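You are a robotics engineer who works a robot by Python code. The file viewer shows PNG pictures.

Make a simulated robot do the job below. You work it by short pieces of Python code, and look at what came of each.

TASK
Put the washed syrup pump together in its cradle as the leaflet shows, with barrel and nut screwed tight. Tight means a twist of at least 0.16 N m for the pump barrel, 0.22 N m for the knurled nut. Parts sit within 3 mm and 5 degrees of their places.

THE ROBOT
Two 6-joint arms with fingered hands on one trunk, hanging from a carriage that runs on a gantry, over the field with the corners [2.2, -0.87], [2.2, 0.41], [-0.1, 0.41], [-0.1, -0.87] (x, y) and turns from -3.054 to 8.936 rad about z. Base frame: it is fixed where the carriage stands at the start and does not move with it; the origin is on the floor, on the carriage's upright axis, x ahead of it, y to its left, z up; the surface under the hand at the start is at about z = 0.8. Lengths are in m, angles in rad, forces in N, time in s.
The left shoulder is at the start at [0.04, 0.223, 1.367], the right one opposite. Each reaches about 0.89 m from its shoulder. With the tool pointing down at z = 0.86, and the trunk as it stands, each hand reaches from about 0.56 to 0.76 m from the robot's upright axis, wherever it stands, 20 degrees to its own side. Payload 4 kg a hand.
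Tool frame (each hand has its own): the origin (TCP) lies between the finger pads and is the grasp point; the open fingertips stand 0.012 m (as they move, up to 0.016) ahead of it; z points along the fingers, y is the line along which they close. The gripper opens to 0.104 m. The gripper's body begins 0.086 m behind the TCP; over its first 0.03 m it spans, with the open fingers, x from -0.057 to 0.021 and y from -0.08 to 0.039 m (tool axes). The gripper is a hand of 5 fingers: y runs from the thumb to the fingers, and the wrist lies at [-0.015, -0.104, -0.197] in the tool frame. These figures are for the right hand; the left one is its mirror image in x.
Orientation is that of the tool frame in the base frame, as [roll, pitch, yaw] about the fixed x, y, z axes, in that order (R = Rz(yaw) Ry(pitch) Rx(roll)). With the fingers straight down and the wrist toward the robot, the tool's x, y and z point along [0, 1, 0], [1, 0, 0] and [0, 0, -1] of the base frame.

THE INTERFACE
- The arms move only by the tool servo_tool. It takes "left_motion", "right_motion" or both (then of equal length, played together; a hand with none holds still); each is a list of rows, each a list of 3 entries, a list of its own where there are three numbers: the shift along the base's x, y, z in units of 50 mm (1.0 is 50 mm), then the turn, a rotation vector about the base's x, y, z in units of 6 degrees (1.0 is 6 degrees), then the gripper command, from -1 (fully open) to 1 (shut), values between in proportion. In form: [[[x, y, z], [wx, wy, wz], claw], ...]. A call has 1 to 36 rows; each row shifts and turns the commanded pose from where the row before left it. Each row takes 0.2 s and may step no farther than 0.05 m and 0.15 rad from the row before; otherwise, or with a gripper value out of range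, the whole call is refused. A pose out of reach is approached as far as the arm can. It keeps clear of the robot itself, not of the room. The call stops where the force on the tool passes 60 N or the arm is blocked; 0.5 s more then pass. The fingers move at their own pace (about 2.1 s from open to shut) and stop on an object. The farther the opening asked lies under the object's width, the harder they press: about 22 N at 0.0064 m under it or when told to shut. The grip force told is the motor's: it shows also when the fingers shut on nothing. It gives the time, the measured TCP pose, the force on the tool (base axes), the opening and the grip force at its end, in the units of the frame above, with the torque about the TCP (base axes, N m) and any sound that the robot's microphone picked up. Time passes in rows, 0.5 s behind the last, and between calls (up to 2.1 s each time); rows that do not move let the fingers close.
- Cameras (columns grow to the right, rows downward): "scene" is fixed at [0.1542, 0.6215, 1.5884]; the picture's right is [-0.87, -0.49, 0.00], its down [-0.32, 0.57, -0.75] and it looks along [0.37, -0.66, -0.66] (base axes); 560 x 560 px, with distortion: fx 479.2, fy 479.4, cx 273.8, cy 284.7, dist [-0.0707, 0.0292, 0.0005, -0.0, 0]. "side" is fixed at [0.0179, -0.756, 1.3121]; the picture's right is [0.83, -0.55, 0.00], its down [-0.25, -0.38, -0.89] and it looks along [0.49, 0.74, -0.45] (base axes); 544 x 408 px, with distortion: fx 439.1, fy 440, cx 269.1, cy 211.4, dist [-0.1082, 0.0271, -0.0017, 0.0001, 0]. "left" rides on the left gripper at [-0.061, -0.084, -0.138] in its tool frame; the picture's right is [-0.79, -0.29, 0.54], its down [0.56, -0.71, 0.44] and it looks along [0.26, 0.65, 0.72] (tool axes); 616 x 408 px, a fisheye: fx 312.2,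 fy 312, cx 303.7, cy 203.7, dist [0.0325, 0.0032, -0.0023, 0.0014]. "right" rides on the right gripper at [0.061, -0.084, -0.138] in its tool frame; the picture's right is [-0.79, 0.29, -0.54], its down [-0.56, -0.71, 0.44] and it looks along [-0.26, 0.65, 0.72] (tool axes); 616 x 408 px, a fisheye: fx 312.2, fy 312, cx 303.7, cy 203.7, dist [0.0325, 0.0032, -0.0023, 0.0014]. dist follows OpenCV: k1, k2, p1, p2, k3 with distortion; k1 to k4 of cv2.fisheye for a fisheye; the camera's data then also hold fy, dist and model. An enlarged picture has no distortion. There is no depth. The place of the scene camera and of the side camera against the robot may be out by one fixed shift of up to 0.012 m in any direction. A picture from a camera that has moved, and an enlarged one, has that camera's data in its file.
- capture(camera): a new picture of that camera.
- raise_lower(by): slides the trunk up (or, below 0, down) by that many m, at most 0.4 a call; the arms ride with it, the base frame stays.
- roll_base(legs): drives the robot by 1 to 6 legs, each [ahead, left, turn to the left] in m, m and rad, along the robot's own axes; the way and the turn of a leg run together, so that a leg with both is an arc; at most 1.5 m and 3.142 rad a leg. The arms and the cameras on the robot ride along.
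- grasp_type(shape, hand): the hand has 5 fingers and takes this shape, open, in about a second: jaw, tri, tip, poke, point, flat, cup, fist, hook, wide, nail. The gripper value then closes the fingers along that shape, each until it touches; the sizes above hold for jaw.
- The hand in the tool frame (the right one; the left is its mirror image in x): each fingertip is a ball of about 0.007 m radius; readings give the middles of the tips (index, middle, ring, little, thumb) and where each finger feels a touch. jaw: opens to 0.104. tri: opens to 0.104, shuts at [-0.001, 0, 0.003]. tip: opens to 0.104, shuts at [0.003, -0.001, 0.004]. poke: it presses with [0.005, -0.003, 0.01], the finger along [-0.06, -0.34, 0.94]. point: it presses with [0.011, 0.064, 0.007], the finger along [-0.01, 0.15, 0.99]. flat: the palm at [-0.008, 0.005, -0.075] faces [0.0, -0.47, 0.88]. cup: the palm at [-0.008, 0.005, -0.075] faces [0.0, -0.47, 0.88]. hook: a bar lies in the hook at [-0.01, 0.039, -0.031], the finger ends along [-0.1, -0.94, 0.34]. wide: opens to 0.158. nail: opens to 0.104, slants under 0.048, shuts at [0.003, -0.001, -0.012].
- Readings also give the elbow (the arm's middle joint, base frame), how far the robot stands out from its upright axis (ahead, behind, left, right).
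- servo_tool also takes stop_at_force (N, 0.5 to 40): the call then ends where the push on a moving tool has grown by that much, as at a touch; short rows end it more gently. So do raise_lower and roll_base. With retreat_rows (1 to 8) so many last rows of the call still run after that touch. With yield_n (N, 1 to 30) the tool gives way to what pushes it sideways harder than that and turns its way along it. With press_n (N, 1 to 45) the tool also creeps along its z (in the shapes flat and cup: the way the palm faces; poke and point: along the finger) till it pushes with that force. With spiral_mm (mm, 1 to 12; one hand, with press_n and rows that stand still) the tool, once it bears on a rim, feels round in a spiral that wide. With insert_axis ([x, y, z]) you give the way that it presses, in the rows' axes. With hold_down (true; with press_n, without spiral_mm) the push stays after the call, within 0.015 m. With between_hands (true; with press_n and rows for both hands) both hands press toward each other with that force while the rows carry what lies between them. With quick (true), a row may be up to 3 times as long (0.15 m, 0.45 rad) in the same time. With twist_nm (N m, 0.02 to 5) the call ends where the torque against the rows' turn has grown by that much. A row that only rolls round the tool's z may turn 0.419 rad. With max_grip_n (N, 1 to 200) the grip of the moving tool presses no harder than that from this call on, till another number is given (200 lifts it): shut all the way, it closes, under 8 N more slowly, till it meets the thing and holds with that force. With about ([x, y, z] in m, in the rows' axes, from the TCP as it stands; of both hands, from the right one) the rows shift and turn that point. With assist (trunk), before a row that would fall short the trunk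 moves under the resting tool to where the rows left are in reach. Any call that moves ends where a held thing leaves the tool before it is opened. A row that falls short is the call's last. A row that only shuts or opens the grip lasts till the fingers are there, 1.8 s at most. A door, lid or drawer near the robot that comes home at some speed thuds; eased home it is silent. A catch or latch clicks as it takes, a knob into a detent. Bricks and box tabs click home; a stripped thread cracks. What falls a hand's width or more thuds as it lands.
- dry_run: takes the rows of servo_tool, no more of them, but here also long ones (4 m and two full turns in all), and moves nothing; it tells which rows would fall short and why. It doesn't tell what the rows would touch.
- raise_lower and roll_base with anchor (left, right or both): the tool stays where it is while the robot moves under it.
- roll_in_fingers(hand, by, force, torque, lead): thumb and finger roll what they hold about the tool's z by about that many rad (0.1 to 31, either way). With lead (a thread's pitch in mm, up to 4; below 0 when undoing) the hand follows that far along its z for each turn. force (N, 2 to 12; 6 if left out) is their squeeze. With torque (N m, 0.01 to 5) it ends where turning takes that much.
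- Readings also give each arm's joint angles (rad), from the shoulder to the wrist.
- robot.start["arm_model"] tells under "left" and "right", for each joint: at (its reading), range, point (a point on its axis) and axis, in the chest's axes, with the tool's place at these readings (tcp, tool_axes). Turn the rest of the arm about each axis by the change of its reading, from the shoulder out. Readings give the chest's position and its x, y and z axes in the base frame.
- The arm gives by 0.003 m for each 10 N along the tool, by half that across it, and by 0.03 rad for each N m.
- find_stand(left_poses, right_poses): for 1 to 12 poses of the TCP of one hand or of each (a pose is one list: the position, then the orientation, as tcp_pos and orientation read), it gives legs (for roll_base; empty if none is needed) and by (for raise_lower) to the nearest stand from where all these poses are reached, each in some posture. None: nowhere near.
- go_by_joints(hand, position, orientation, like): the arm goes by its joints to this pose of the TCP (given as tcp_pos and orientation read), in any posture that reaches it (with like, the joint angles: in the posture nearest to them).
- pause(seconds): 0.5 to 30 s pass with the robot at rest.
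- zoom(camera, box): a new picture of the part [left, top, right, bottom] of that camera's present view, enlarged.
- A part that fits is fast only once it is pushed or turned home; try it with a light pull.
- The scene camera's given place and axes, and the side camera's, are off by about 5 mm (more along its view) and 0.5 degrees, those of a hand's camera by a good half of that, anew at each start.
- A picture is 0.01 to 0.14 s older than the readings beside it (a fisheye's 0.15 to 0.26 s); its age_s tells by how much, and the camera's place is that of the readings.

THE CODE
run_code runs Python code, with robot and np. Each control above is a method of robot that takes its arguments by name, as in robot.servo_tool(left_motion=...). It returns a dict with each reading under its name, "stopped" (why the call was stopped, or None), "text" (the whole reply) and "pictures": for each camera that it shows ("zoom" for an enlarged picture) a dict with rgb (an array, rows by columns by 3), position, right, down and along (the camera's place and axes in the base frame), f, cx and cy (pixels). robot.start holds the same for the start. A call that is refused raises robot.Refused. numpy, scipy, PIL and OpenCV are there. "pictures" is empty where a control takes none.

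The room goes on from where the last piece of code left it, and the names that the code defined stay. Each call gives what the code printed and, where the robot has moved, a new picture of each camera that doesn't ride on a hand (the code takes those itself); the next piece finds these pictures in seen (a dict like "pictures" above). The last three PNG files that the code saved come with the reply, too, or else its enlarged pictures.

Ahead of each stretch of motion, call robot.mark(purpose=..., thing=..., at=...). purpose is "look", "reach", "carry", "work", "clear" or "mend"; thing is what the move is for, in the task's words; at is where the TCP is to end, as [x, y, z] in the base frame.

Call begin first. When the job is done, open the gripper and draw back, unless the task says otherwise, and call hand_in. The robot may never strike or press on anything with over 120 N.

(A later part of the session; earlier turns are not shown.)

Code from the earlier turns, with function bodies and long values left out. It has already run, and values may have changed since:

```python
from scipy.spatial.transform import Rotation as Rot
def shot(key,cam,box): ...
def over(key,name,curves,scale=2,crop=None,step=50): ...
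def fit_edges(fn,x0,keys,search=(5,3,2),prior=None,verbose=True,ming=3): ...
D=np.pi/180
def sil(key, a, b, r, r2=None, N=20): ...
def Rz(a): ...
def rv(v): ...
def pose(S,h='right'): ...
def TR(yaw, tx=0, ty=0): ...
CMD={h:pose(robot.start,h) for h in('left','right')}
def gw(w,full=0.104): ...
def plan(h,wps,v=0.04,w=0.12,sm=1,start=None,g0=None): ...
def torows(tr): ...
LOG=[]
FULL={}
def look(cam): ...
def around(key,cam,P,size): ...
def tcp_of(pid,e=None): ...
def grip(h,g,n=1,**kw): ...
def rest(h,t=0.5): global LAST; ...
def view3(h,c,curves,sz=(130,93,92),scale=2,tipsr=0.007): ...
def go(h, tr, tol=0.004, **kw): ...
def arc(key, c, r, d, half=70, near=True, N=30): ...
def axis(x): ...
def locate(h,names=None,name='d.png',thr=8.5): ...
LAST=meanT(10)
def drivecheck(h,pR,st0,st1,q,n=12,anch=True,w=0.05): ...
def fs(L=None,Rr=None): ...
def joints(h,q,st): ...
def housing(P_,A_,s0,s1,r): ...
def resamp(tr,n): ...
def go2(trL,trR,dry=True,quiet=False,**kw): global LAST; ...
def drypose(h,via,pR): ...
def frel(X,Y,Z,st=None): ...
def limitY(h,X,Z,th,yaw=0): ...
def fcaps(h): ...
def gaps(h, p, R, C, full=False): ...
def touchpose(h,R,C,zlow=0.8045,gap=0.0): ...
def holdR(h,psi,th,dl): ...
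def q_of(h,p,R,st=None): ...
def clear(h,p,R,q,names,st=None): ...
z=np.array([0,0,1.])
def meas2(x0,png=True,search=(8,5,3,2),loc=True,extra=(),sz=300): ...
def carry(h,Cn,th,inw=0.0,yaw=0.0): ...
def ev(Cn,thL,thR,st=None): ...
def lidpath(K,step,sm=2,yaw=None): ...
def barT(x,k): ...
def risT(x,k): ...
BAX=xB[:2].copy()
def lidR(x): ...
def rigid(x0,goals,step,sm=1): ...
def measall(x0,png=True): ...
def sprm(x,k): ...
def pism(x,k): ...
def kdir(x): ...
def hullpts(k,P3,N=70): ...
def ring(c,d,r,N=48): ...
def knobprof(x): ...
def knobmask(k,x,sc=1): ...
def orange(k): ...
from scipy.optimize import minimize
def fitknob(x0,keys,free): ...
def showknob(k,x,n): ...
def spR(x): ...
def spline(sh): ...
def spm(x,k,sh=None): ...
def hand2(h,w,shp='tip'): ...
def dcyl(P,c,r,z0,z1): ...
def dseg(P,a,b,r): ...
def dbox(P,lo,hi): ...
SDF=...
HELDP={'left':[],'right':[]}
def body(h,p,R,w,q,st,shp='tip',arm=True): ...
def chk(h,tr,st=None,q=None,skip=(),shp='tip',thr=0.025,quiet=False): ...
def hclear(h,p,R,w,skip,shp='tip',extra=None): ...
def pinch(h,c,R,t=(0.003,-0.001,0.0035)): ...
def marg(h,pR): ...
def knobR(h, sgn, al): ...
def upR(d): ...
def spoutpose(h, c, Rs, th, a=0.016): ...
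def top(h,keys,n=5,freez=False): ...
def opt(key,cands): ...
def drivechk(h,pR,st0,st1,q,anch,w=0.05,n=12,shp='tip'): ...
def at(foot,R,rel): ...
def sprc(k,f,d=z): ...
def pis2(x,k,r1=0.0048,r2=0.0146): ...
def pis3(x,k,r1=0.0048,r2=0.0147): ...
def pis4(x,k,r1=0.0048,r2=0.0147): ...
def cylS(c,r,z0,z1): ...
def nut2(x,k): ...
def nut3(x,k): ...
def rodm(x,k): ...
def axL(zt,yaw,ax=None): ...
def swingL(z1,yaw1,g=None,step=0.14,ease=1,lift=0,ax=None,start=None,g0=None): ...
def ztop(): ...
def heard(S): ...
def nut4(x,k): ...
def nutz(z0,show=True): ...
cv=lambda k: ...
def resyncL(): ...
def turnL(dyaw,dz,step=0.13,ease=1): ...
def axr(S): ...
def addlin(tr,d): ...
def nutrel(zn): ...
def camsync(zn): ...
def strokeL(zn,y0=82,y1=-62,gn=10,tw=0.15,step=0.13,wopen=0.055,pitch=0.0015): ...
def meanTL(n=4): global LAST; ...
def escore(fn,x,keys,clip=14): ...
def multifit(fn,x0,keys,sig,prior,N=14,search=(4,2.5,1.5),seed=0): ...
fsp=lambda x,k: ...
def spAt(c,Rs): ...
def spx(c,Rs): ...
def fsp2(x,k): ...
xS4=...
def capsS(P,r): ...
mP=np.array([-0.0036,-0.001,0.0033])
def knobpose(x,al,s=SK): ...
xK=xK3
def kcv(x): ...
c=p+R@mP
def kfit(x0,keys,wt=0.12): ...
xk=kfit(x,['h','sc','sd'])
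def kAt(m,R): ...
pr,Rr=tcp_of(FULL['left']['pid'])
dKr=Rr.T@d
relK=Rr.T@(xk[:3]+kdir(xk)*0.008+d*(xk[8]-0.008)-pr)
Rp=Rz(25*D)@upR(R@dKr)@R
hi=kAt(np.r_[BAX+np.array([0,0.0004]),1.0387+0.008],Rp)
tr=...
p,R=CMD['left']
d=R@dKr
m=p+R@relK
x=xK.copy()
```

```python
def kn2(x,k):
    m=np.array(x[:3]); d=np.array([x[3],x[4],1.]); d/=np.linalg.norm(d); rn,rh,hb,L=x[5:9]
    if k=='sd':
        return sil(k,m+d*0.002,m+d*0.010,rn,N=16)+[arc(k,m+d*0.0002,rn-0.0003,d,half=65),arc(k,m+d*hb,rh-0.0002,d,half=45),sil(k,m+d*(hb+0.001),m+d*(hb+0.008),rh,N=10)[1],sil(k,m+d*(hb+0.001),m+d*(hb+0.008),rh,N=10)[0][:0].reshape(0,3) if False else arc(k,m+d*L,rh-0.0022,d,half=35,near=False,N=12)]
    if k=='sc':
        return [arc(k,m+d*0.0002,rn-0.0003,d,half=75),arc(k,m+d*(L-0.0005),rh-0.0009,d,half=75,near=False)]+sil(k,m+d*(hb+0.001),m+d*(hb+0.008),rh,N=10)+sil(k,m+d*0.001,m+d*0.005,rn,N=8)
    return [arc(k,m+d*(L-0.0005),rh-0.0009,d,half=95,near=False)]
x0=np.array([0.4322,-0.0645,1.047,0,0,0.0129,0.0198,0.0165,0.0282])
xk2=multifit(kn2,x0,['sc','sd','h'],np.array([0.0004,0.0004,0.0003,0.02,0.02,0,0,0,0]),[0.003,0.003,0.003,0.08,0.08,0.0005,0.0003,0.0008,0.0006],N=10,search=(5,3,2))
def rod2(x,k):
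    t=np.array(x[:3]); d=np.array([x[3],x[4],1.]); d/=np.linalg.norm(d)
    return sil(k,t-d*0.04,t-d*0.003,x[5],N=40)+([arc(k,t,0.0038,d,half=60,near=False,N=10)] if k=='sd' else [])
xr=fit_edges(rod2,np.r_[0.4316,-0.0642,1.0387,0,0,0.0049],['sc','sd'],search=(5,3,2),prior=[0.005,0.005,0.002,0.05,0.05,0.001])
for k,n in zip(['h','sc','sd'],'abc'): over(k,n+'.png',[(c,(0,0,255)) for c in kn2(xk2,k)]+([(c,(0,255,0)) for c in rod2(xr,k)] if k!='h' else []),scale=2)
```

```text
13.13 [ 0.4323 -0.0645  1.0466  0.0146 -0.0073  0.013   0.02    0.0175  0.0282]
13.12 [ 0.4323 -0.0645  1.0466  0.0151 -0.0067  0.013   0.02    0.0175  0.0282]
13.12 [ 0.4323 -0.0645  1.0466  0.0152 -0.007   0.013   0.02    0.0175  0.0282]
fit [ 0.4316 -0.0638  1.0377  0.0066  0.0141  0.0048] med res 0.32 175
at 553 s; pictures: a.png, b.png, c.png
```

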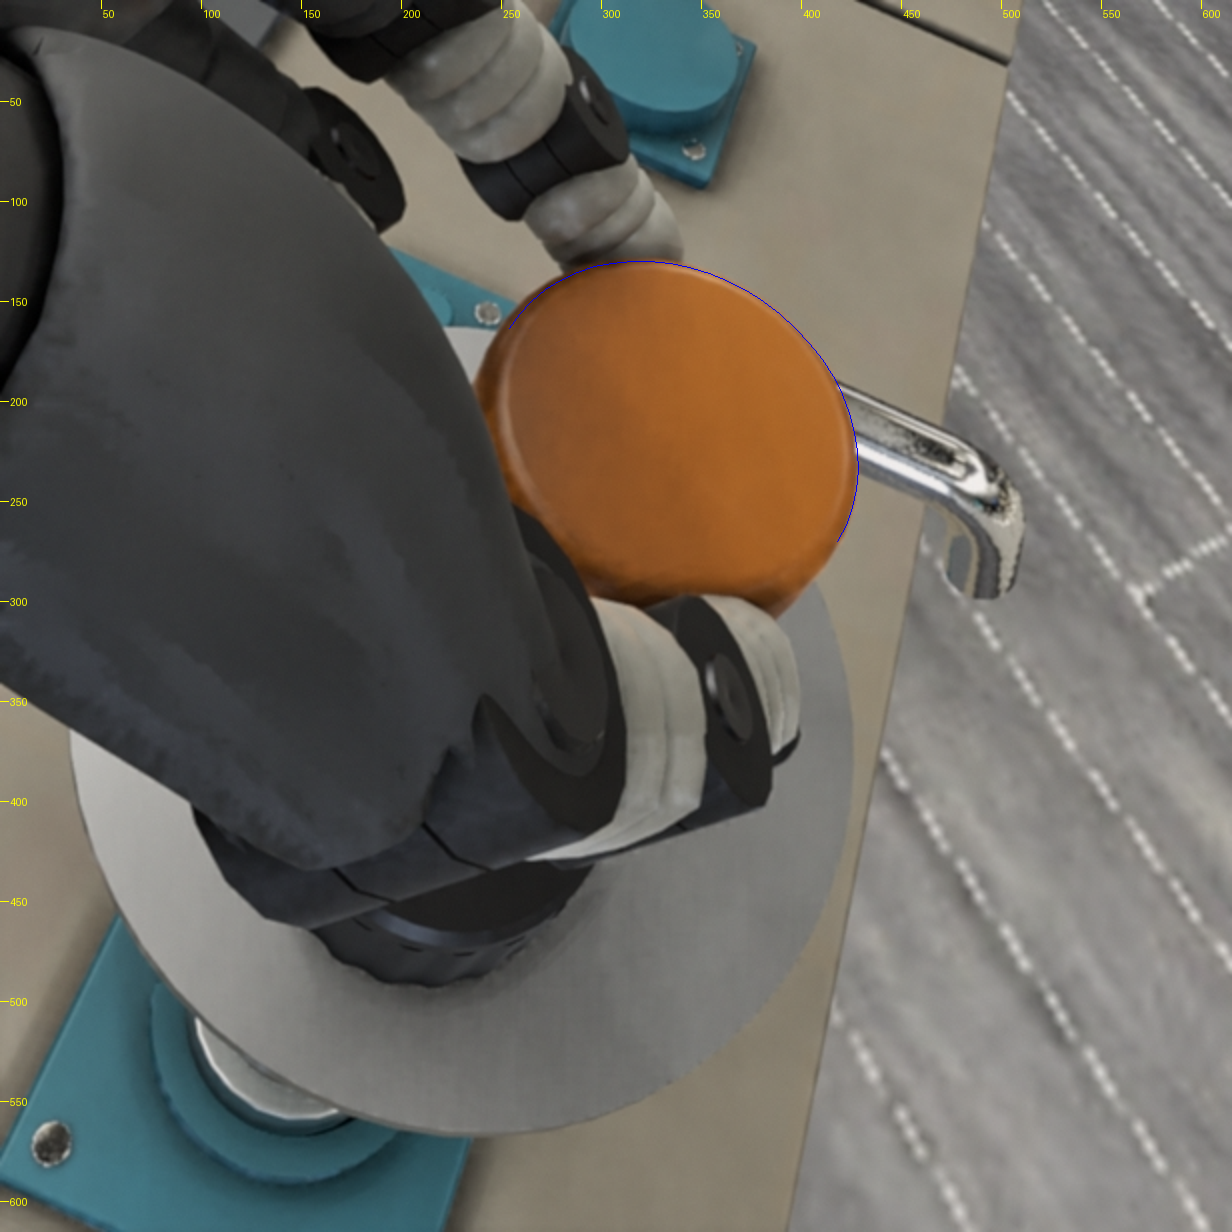

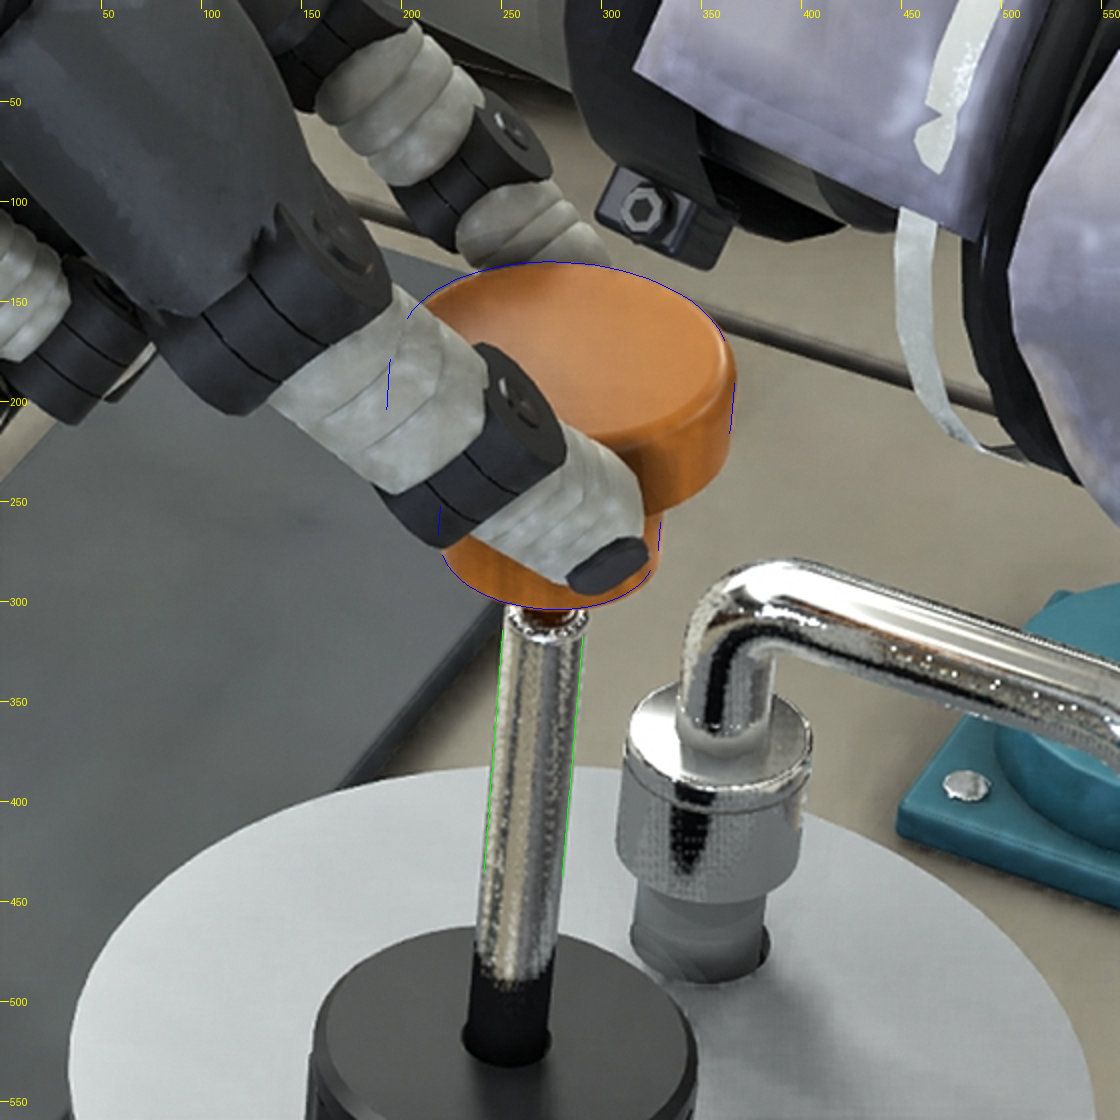

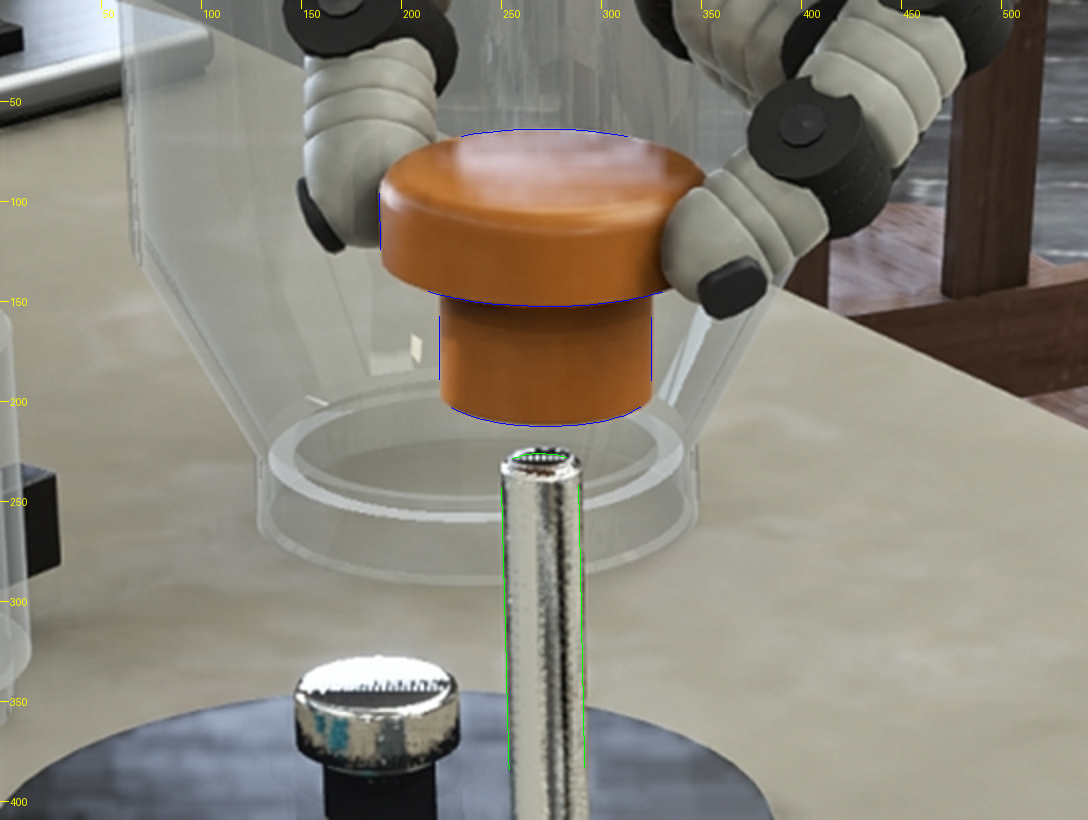

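```python
p,R=CMD['left']; d=-np.array([xk2[3],xk2[4],1.]); d/=np.linalg.norm(d); relK=R.T@(xk2[:3]-p); dKr=R.T@d
R5=rv(Rot.from_matrix(upR(d)).as_rotvec()*0.7)@R
a=np.array([0.4316,-0.0640])
t1=kAt(np.r_[a,1.0425],R5); t2=kAt(np.r_[a,1.014],R5)
tr=plan('left',[(t1[0],R5,None,0.0022),(t2[0],R5,None,0.002)],sm=0)
robot.mark(purpose='work',thing='knob',at=[float(v) for v in kAt(np.r_[a,1.023],R5)[0]])
S=go('left',tr,stop_at_force=3.5); print(heard(S))
rest('left'); look('left')
p,R=pose(LAST,'left'); m=p+R@relK; print(m)
x0=xk2.copy(); x0[:3]=m; x0[3:5]=0
view3('left',np.r_[BAX,1.03],[],sz=(200,70,70),tipsr=0)
xk3=multifit(kn2,x0,['sc','sd'],np.array([0.0004,0.0004,0.0005,0.01,0.01,0,0,0,0]),[0.003,0.003,0.003,0.08,0.08,0.0001,0.0001,0.0001,0.0001],N=6,search=(5,3,2))
for k,n in zip(['sc','sd'],'bc'): over(k,n+'.png',[(c,(0,0,255)) for c in kn2(xk3,k)],scale=2)
```

```text
t=556.0 left p [ 0.4366 -0.0614  1.0453] err mm [0. 0. 0.] deg [0. 0. 0.] F [-0.3, -0.6, 3.8] T [0.0, 0.02, 0.04] w 0.032 ff 7.8 stopped stopped in row 15 (left hand): the force on the tool changed by as much as was asked; the commanded pose now lies on the row's line, as far along as the tool got
    ["left joints allow a turn about the tool's z of: [0.524, -1.571]", 'heard: snap', "stopped in row 15 (left hand): the force on the tool changed by as much as was asked; the commanded pose now lies on the row's line, as far along as the tool got", 'left_touch: [[-0.0069, 0.0187, 0.0046], -, -, -, [0.0002, -0.0205, 0.003]]']
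['heard: snap']
t=556.5 left p [ 0.4363 -0.0617  1.0453] err mm [-0.3 -0.3  0. ] deg [0. 0. 0.] F [0.9, 0.6, 3.8] T [0.0, 0.02, 0.01] w 0.032 ff 7.7 stopped None
    ['left_mean force: [0.12, -0.41, 3.44]', 'left_touch: [[-0.0069, 0.018, 0.0043], -, -, -, [0.0002, -0.0197, 0.0028]]']
[ 0.4316 -0.063   1.0232]
13.18 [ 0.4315 -0.0639  1.0241 -0.0015  0.0046  0.0129  0.0199  0.0173  0.0282]
13.11 [ 0.4315 -0.064   1.0241  0.002   0.0092  0.0129  0.02    0.0172  0.0281]
13.1 [ 0.4315 -0.064   1.0241  0.0013  0.008   0.0129  0.0199  0.0172  0.0281]
at 556 s; pictures: scene, side, a.png, b.png, c.png
```

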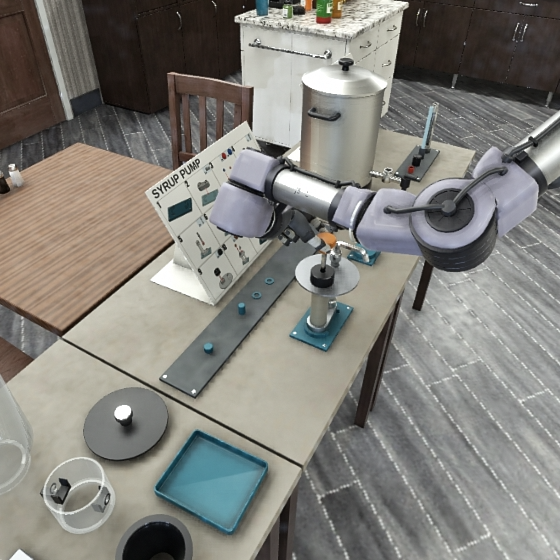

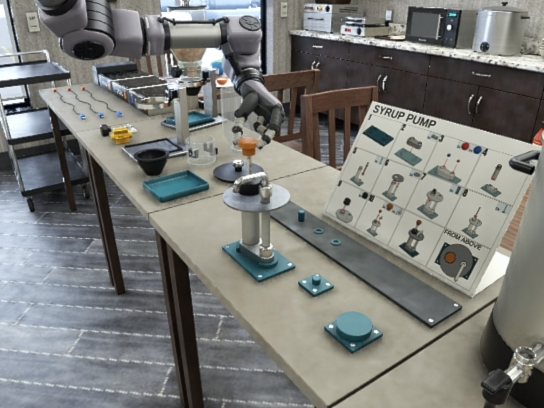

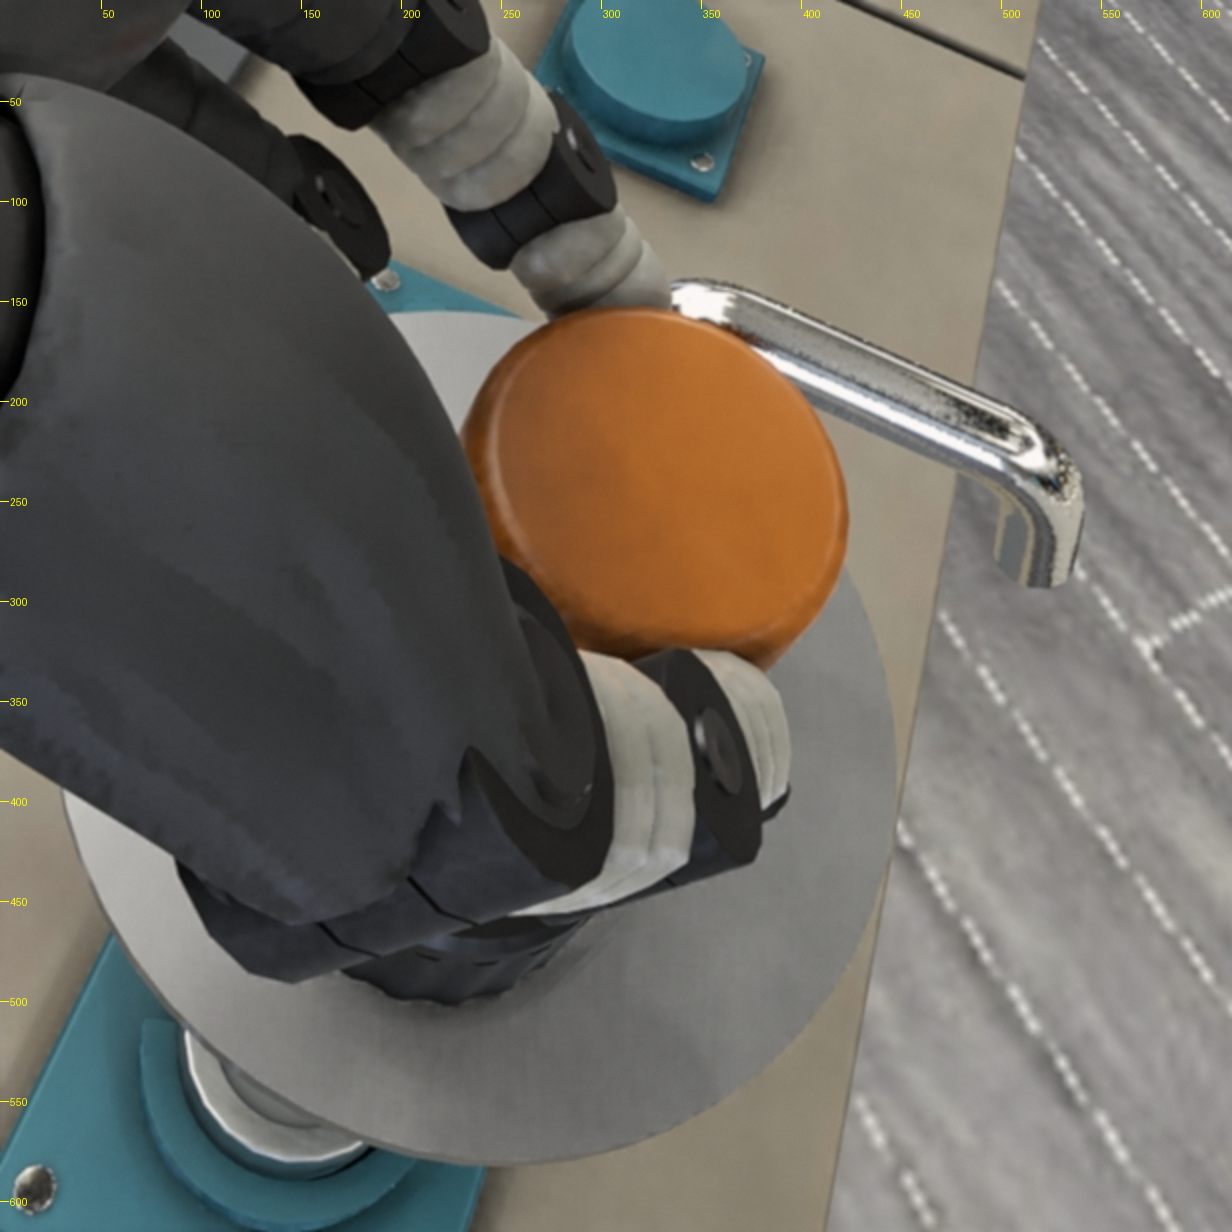

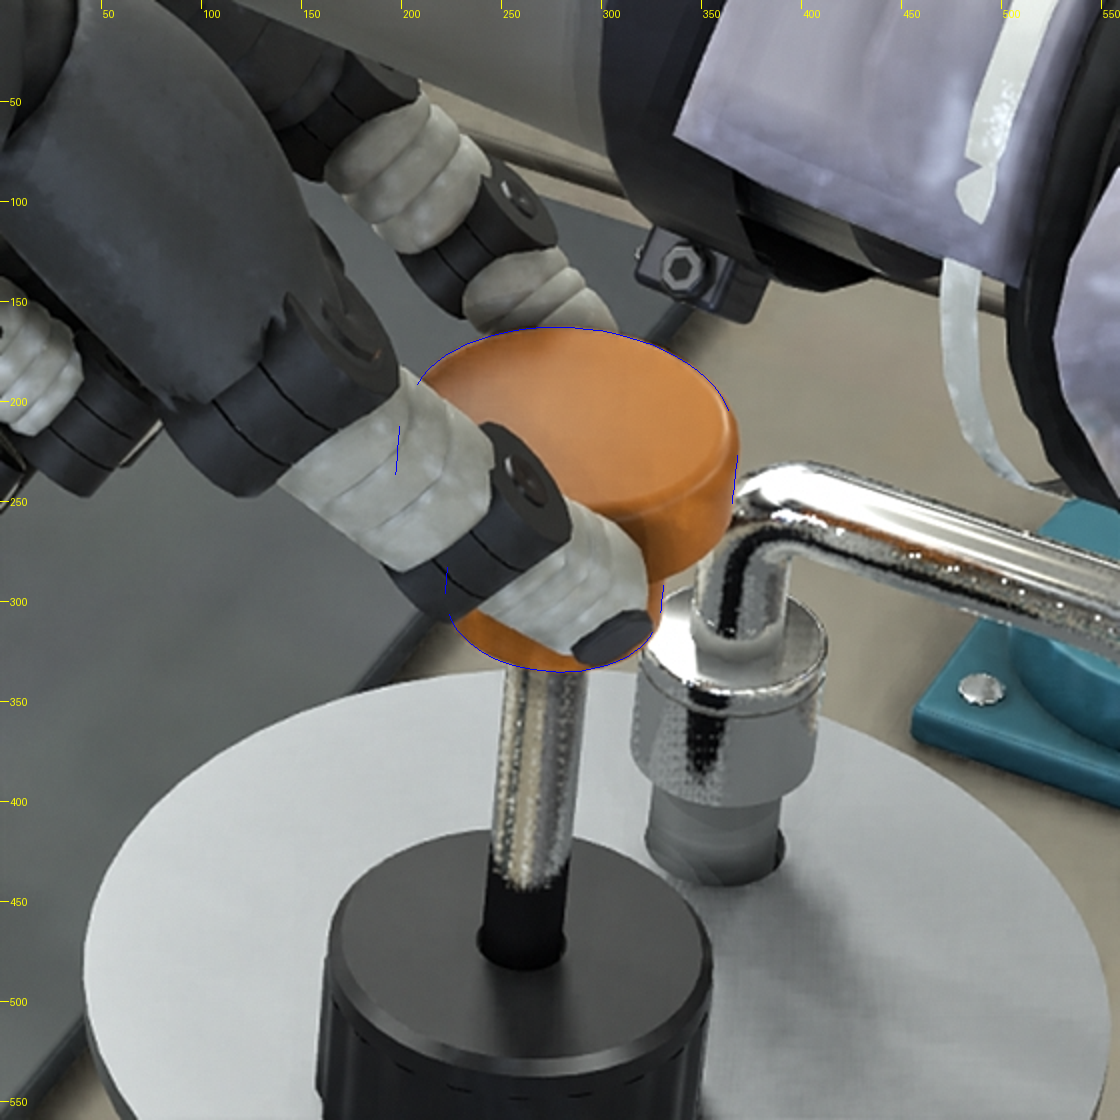

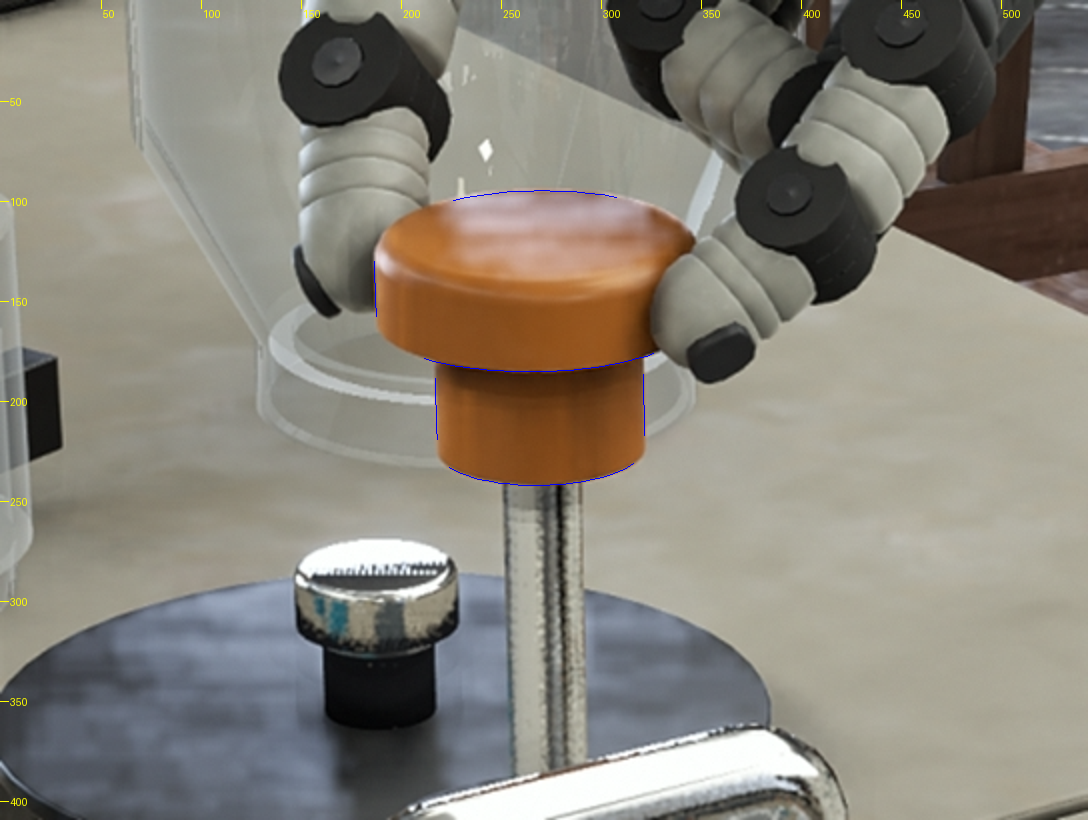

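```python
HELDP['left']=[]
SDF['knobT']=cylS(xk3[:2],0.0202,1.041,1.0525); SDF['neck']=cylS(xk3[:2],0.0132,1.024,1.042)
p,R=CMD['left']
best=None
end=np.array([0.36,0.10,1.10]); Re=Rz(-8*D)@R
tr=plan('left',[(p+z*0.018-R[:,2]*0.012,R,gw(0.062),0.012),(p+np.array([0.012,0.04,0.05]),R,gw(0.075),0.025),(end,Re,gw(0.09),0.035)],g0=gw(0.054),sm=2)
q=chk('left',tr,thr=0.03)
print(hclear('left',end,Re,0.09,()))
print(robot.dry_run(left_motion=torows(tr))['text'])
```

```text
left rows 11 margin 0.35 sv 0.038 ikerr 0.0000 dq 0.10 q [-0.25  1.33  0.    1.14  2.31 -1.66 -0.88] {'rod': (0.0216, 'ix2', 0), 'knobT': (0.0064, 'th2', 0), 'neck': (0.0141, 'th2', 0)}
0.10697260454237706
every row is in reach
left fingertips at the last pose, as now bent (base frame): [[0.362, 0.076, 1.099], [0.405, 0.12, 1.131], [0.418, 0.13, 1.122], [0.43, 0.14, 1.115], [0.345, 0.121, 1.1]]
at 556 s; pictures: scene, side
```

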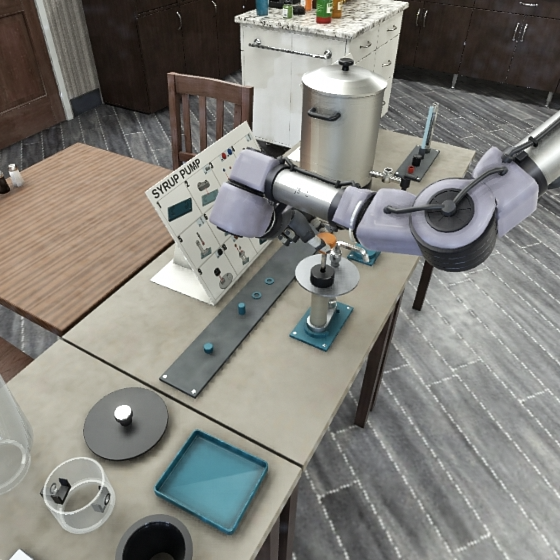

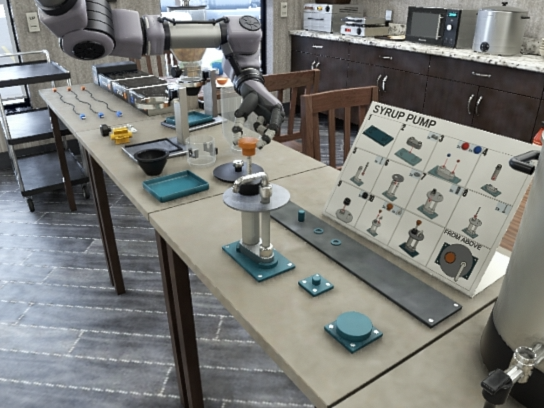

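```python
opts=[]
for end,Re in (((0.26,0.03,1.07),R),((0.26,0.03,1.07),Rz(15*D)@R),((0.25,0.02,1.05),TR(-50,0,-30)),((0.25,0.02,1.02),TR(-45,0,-20)),((0.24,0.04,1.0),TR(-25,0,-10))):
    end=np.array(end)
    Rm=Rot.from_rotvec(Rot.from_matrix(Re@R.T).as_rotvec()*0.15).as_matrix()@R
    tr=plan('left',[(p+z*0.018-R[:,2]*0.012,R,gw(0.062),0.012),(p+np.array([-0.005,0.045,0.045]),Rm,gw(0.075),0.025),(end,Re,gw(0.09),0.035)],g0=gw(0.054),sm=2)
    q=chk('left',tr,thr=0.02); print('   end clearance',round(hclear('left',end,Re,0.09,()),3), robot.dry_run(left_motion=torows(tr))['text'][:30]); opts.append(tr)
```

```text
left rows 12 margin 0.00 sv 0.000 ikerr 0.0938 dq 0.37 q [-1.03  1.76  0.    1.52  2.86 -1.01 -1.3 ] {'knobT': (0.0064, 'th2', 0), 'neck': (0.0141, 'th2', 0)}
   end clearance 0.118 left hand would fall short: ro
left rows 12 margin 0.00 sv 0.000 ikerr 0.1861 dq 0.46 q [-1.02  1.71  0.    1.48  2.86 -0.95 -1.28] {'knobT': (0.0064, 'th2', 0), 'neck': (0.0141, 'th2', 0)}
   end clearance 0.116 left hand would fall short: ro
left rows 12 margin 0.00 sv 0.002 ikerr 0.1376 dq 0.44 q [-1.05  1.72  0.    1.59  2.86 -0.72 -1.6 ] {'knobT': (0.0064, 'th2', 0), 'neck': (0.0141, 'th2', 0)}
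   end clearance 0.126 left hand would fall short: ro
left rows 12 margin 0.00 sv 0.002 ikerr 0.2485 dq 0.59 q [-1.15  1.83  0.    1.53  2.86 -0.56 -2.06] {'knobT': (0.0064, 'th2', 0), 'neck': (0.0141, 'th2', 0)}
   end clearance 0.115 left hand would fall short: ro
left rows 13 margin 0.00 sv 0.001 ikerr 0.3769 dq 0.54 q [-1.15  1.8   0.    1.43  2.86 -0.45 -2.4 ] {'knobT': (0.0064, 'th2', 0), 'neck': (0.0141, 'th2', 0)}
   end clearance 0.115 left hand would fall short: ro
at 556 s; pictures: scene, side
```

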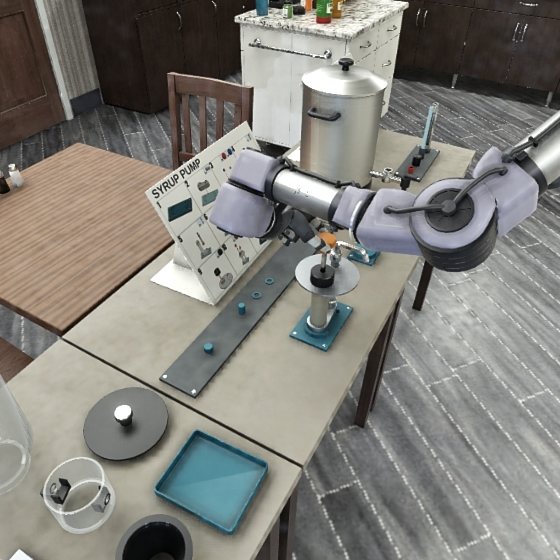

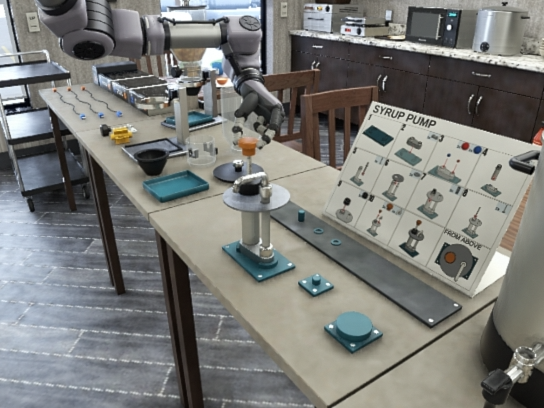

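```python
end=p+np.array([0.025,0.07,0.15])
tr=plan('left',[(p+z*0.018-R[:,2]*0.012,R,gw(0.062),0.012),(end,R,gw(0.095),0.03)],g0=gw(0.054),sm=2)
q=chk('left',tr,thr=0.02); t=robot.dry_run(left_motion=torows(tr))['text']; print('   end clearance',round(hclear('left',end,R,0.095,()),3),t[:30])
if 'every row is in reach' in t:
    robot.mark(purpose='clear',thing='knob',at=[float(v) for v in end])
    S=grip('left',gw(0.054)); print(heard(S))
    S=go('left',tr); print(heard(S))
    rest('left',1.0)
    look('scene');look('side')
    around('f1','scene',np.r_[0.425,-0.09,0.93],140); around('f2','side',np.r_[0.425,-0.09,0.925],180)
    over('f1','b.png',[],scale=2); over('f2','c.png',[],scale=2)
```

```text
left rows 10 margin 0.30 sv 0.047 ikerr 0.0000 dq 0.05 q [ 0.22  1.23  0.    1.25  2.12 -1.71 -0.37] {'knobT': (0.0064, 'th2', 0), 'neck': (0.0141, 'th2', 0)}
   end clearance 0.14 every row is in reach
left fin
t=558.0 left p [ 0.4357 -0.0623  1.0449] err mm [-0.9 -0.9 -0.4] deg [0. 0. 0.] F [0.4, -0.6, 0.4] T [0.02, 0.04, 0.02] w 0.0542 ff 0.1 stopped None
    ["left joints allow a turn about the tool's z of: [0.524, -1.571]", 'left_mean force: [-0.02, -0.01, 1.11]']
[]
t=560.5 left p [0.4593 0.0081 1.1927] err mm [-2.3 -0.5 -2.6] deg [-0.08 -0.14 -0.06] F [-1.0, -0.1, -0.4] T [-0.03, -0.01, -0.01] w 0.098 ff 0.0 stopped None
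    ["left joints allow a turn about the tool's z of: [0.349, -2.618]"]
[]
t=561.5 left p [0.4593 0.0082 1.1928] err mm [-2.3 -0.4 -2.5] deg [ 0.15 -0.17 -0.11] F [-0.2, -0.5, -0.1] T [0.01, -0.02, -0.02] w 0.0973 ff 0.0 stopped None
    ['left_mean force: [-0.1, 0.23, 0.14]']
at 561 s; pictures: scene, side, b.png, c.png
```

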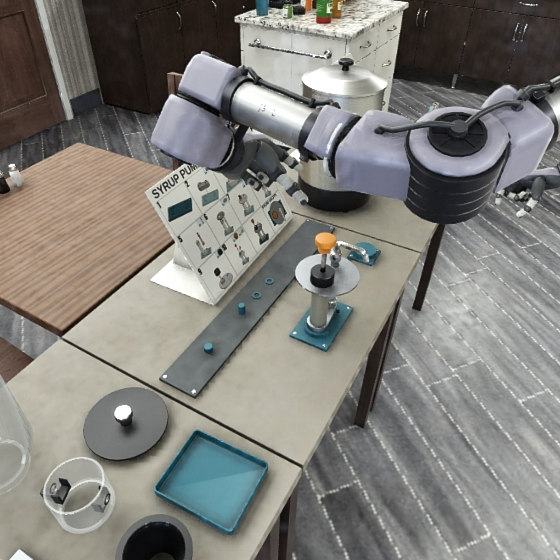

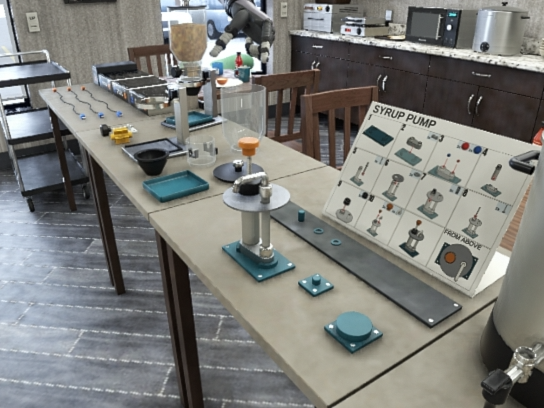

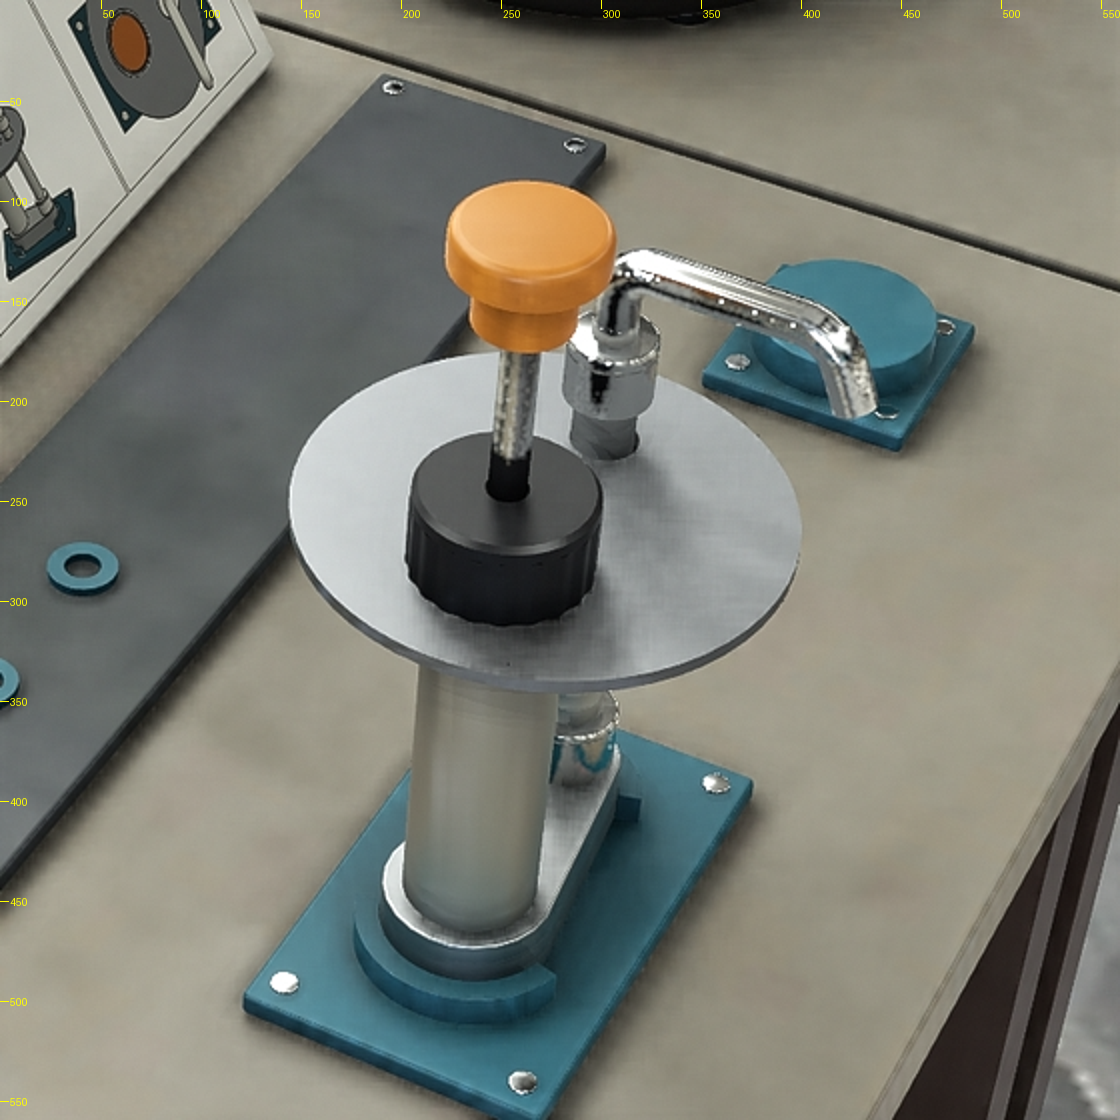

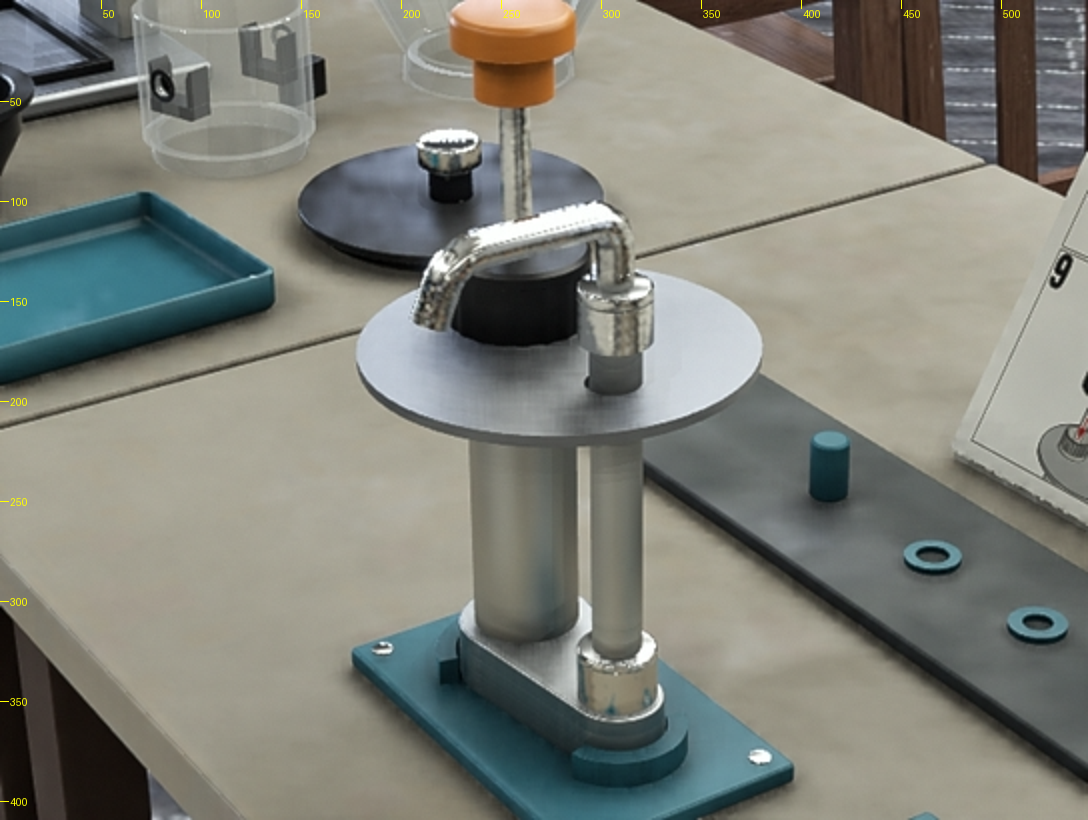

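```python
around('sc','scene',np.r_[0.42,-0.095,1.0],93); around('sd','side',np.r_[0.42,-0.095,1.0],92)
xs=multifit(fsp2,xS4,['sd','sc'],np.array([0.0002,0.0002,0.0002,0.008,0.004,0.004]),[0.001,0.001,0.003,0.05,0.01,0.01],N=4); print('nozzle heading',xs[3]/D)
xk4=multifit(kn2,xk3,['sc','sd'],np.array([0.0002,0.0002,0.0003,0.005,0.005,0,0,0,0]),[0.003,0.003,0.003,0.08,0.08,0.0001,0.0001,0.0001,0.0001],N=4,search=(4,3,2))
xn=fit_edges(nut4,np.r_[BAX,0.9715,0,0],['sc'],search=(3,2),prior=[0.0005,0.0005,0.003,0.003,0.003])
from PIL import Image
st=robot.start['pictures']
rows=[]
for cam in('scene','side'):
    a=st[cam]['rgb']; b=FULL[cam]['rgb']; rows.append(np.hstack([a,b]))
W=max(r.shape[1] for r in rows); im=np.vstack([np.pad(r,((0,0),(0,W-r.shape[1]),(0,0))) for r in rows]); Image.fromarray(im.astype(np.uint8)).save('a.png')
shot('lf','side',[335,95,535,305]); over('lf','b.png',[],scale=2)
print([ (S['clock'],l) for S in LOG for l in S['text'].split('\n') if 'heard' in l])
```

```text
12.96 [ 0.4304 -0.1246  0.9613  3.1296 -0.0063  0.011 ]
12.95 [ 0.4304 -0.1245  0.9613  3.1264 -0.0064  0.0085]
12.92 [ 0.4304 -0.1246  0.9613  3.1294 -0.0063  0.0116]
nozzle heading 179.31362650508856
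13.27 [ 0.4315 -0.0639  1.0241  0.0031  0.0019  0.0128  0.0199  0.0173  0.0282]
13.27 [ 0.4315 -0.0639  1.0242  0.0023  0.0019  0.0129  0.0199  0.0173  0.0282]
13.27 [ 0.4315 -0.0639  1.0242  0.0027  0.0017  0.0128  0.0199  0.0173  0.0282]
fit [ 0.4317 -0.0645  0.9716  0.0001 -0.0012] med res 0.27 92
[(243.3, 'heard: snap'), (530.6, 'heard: snap'), (556.0, 'heard: snap')]
at 561 s; pictures: a.png, b.png
```

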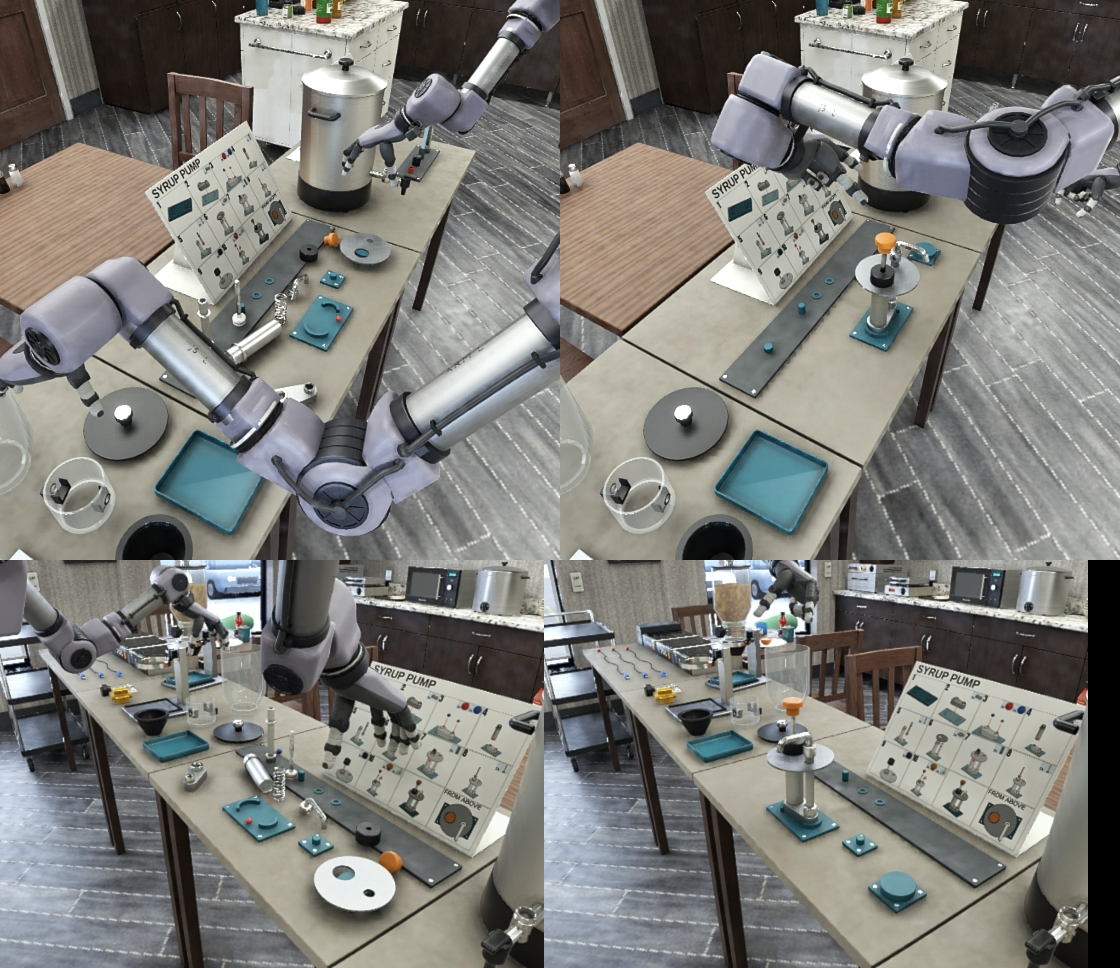

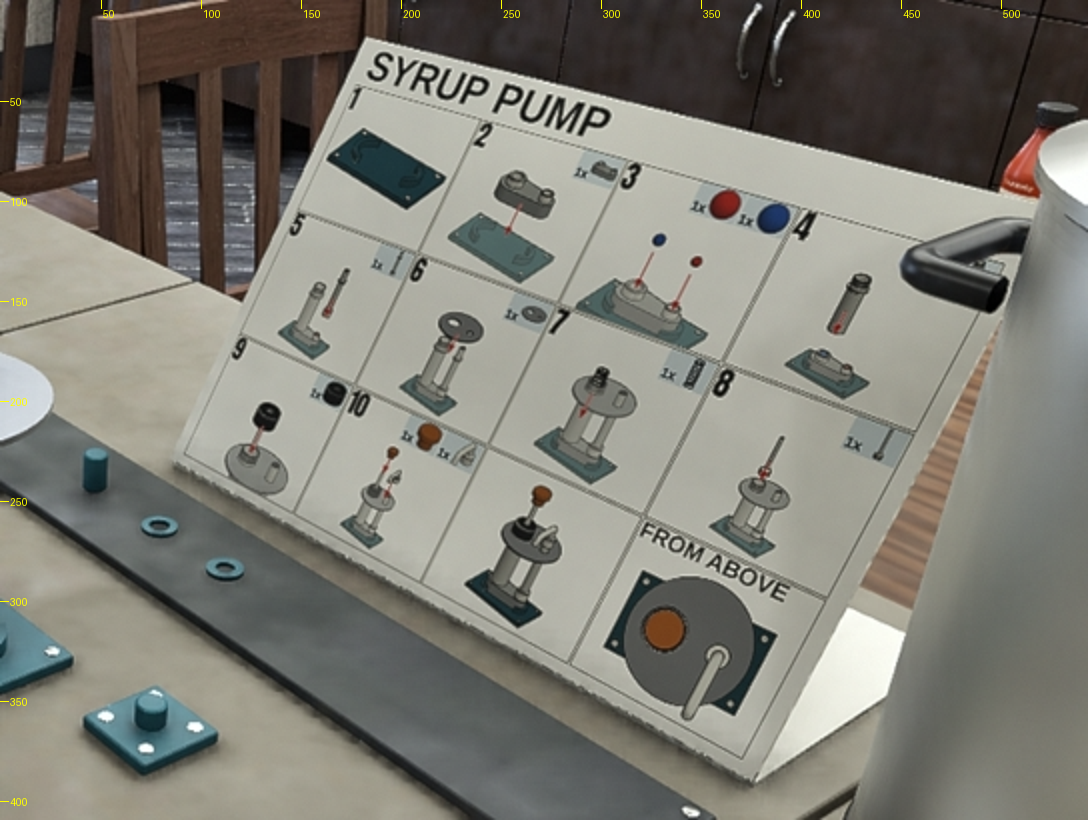

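Request:
hand_in()

```text
Handed in.
```

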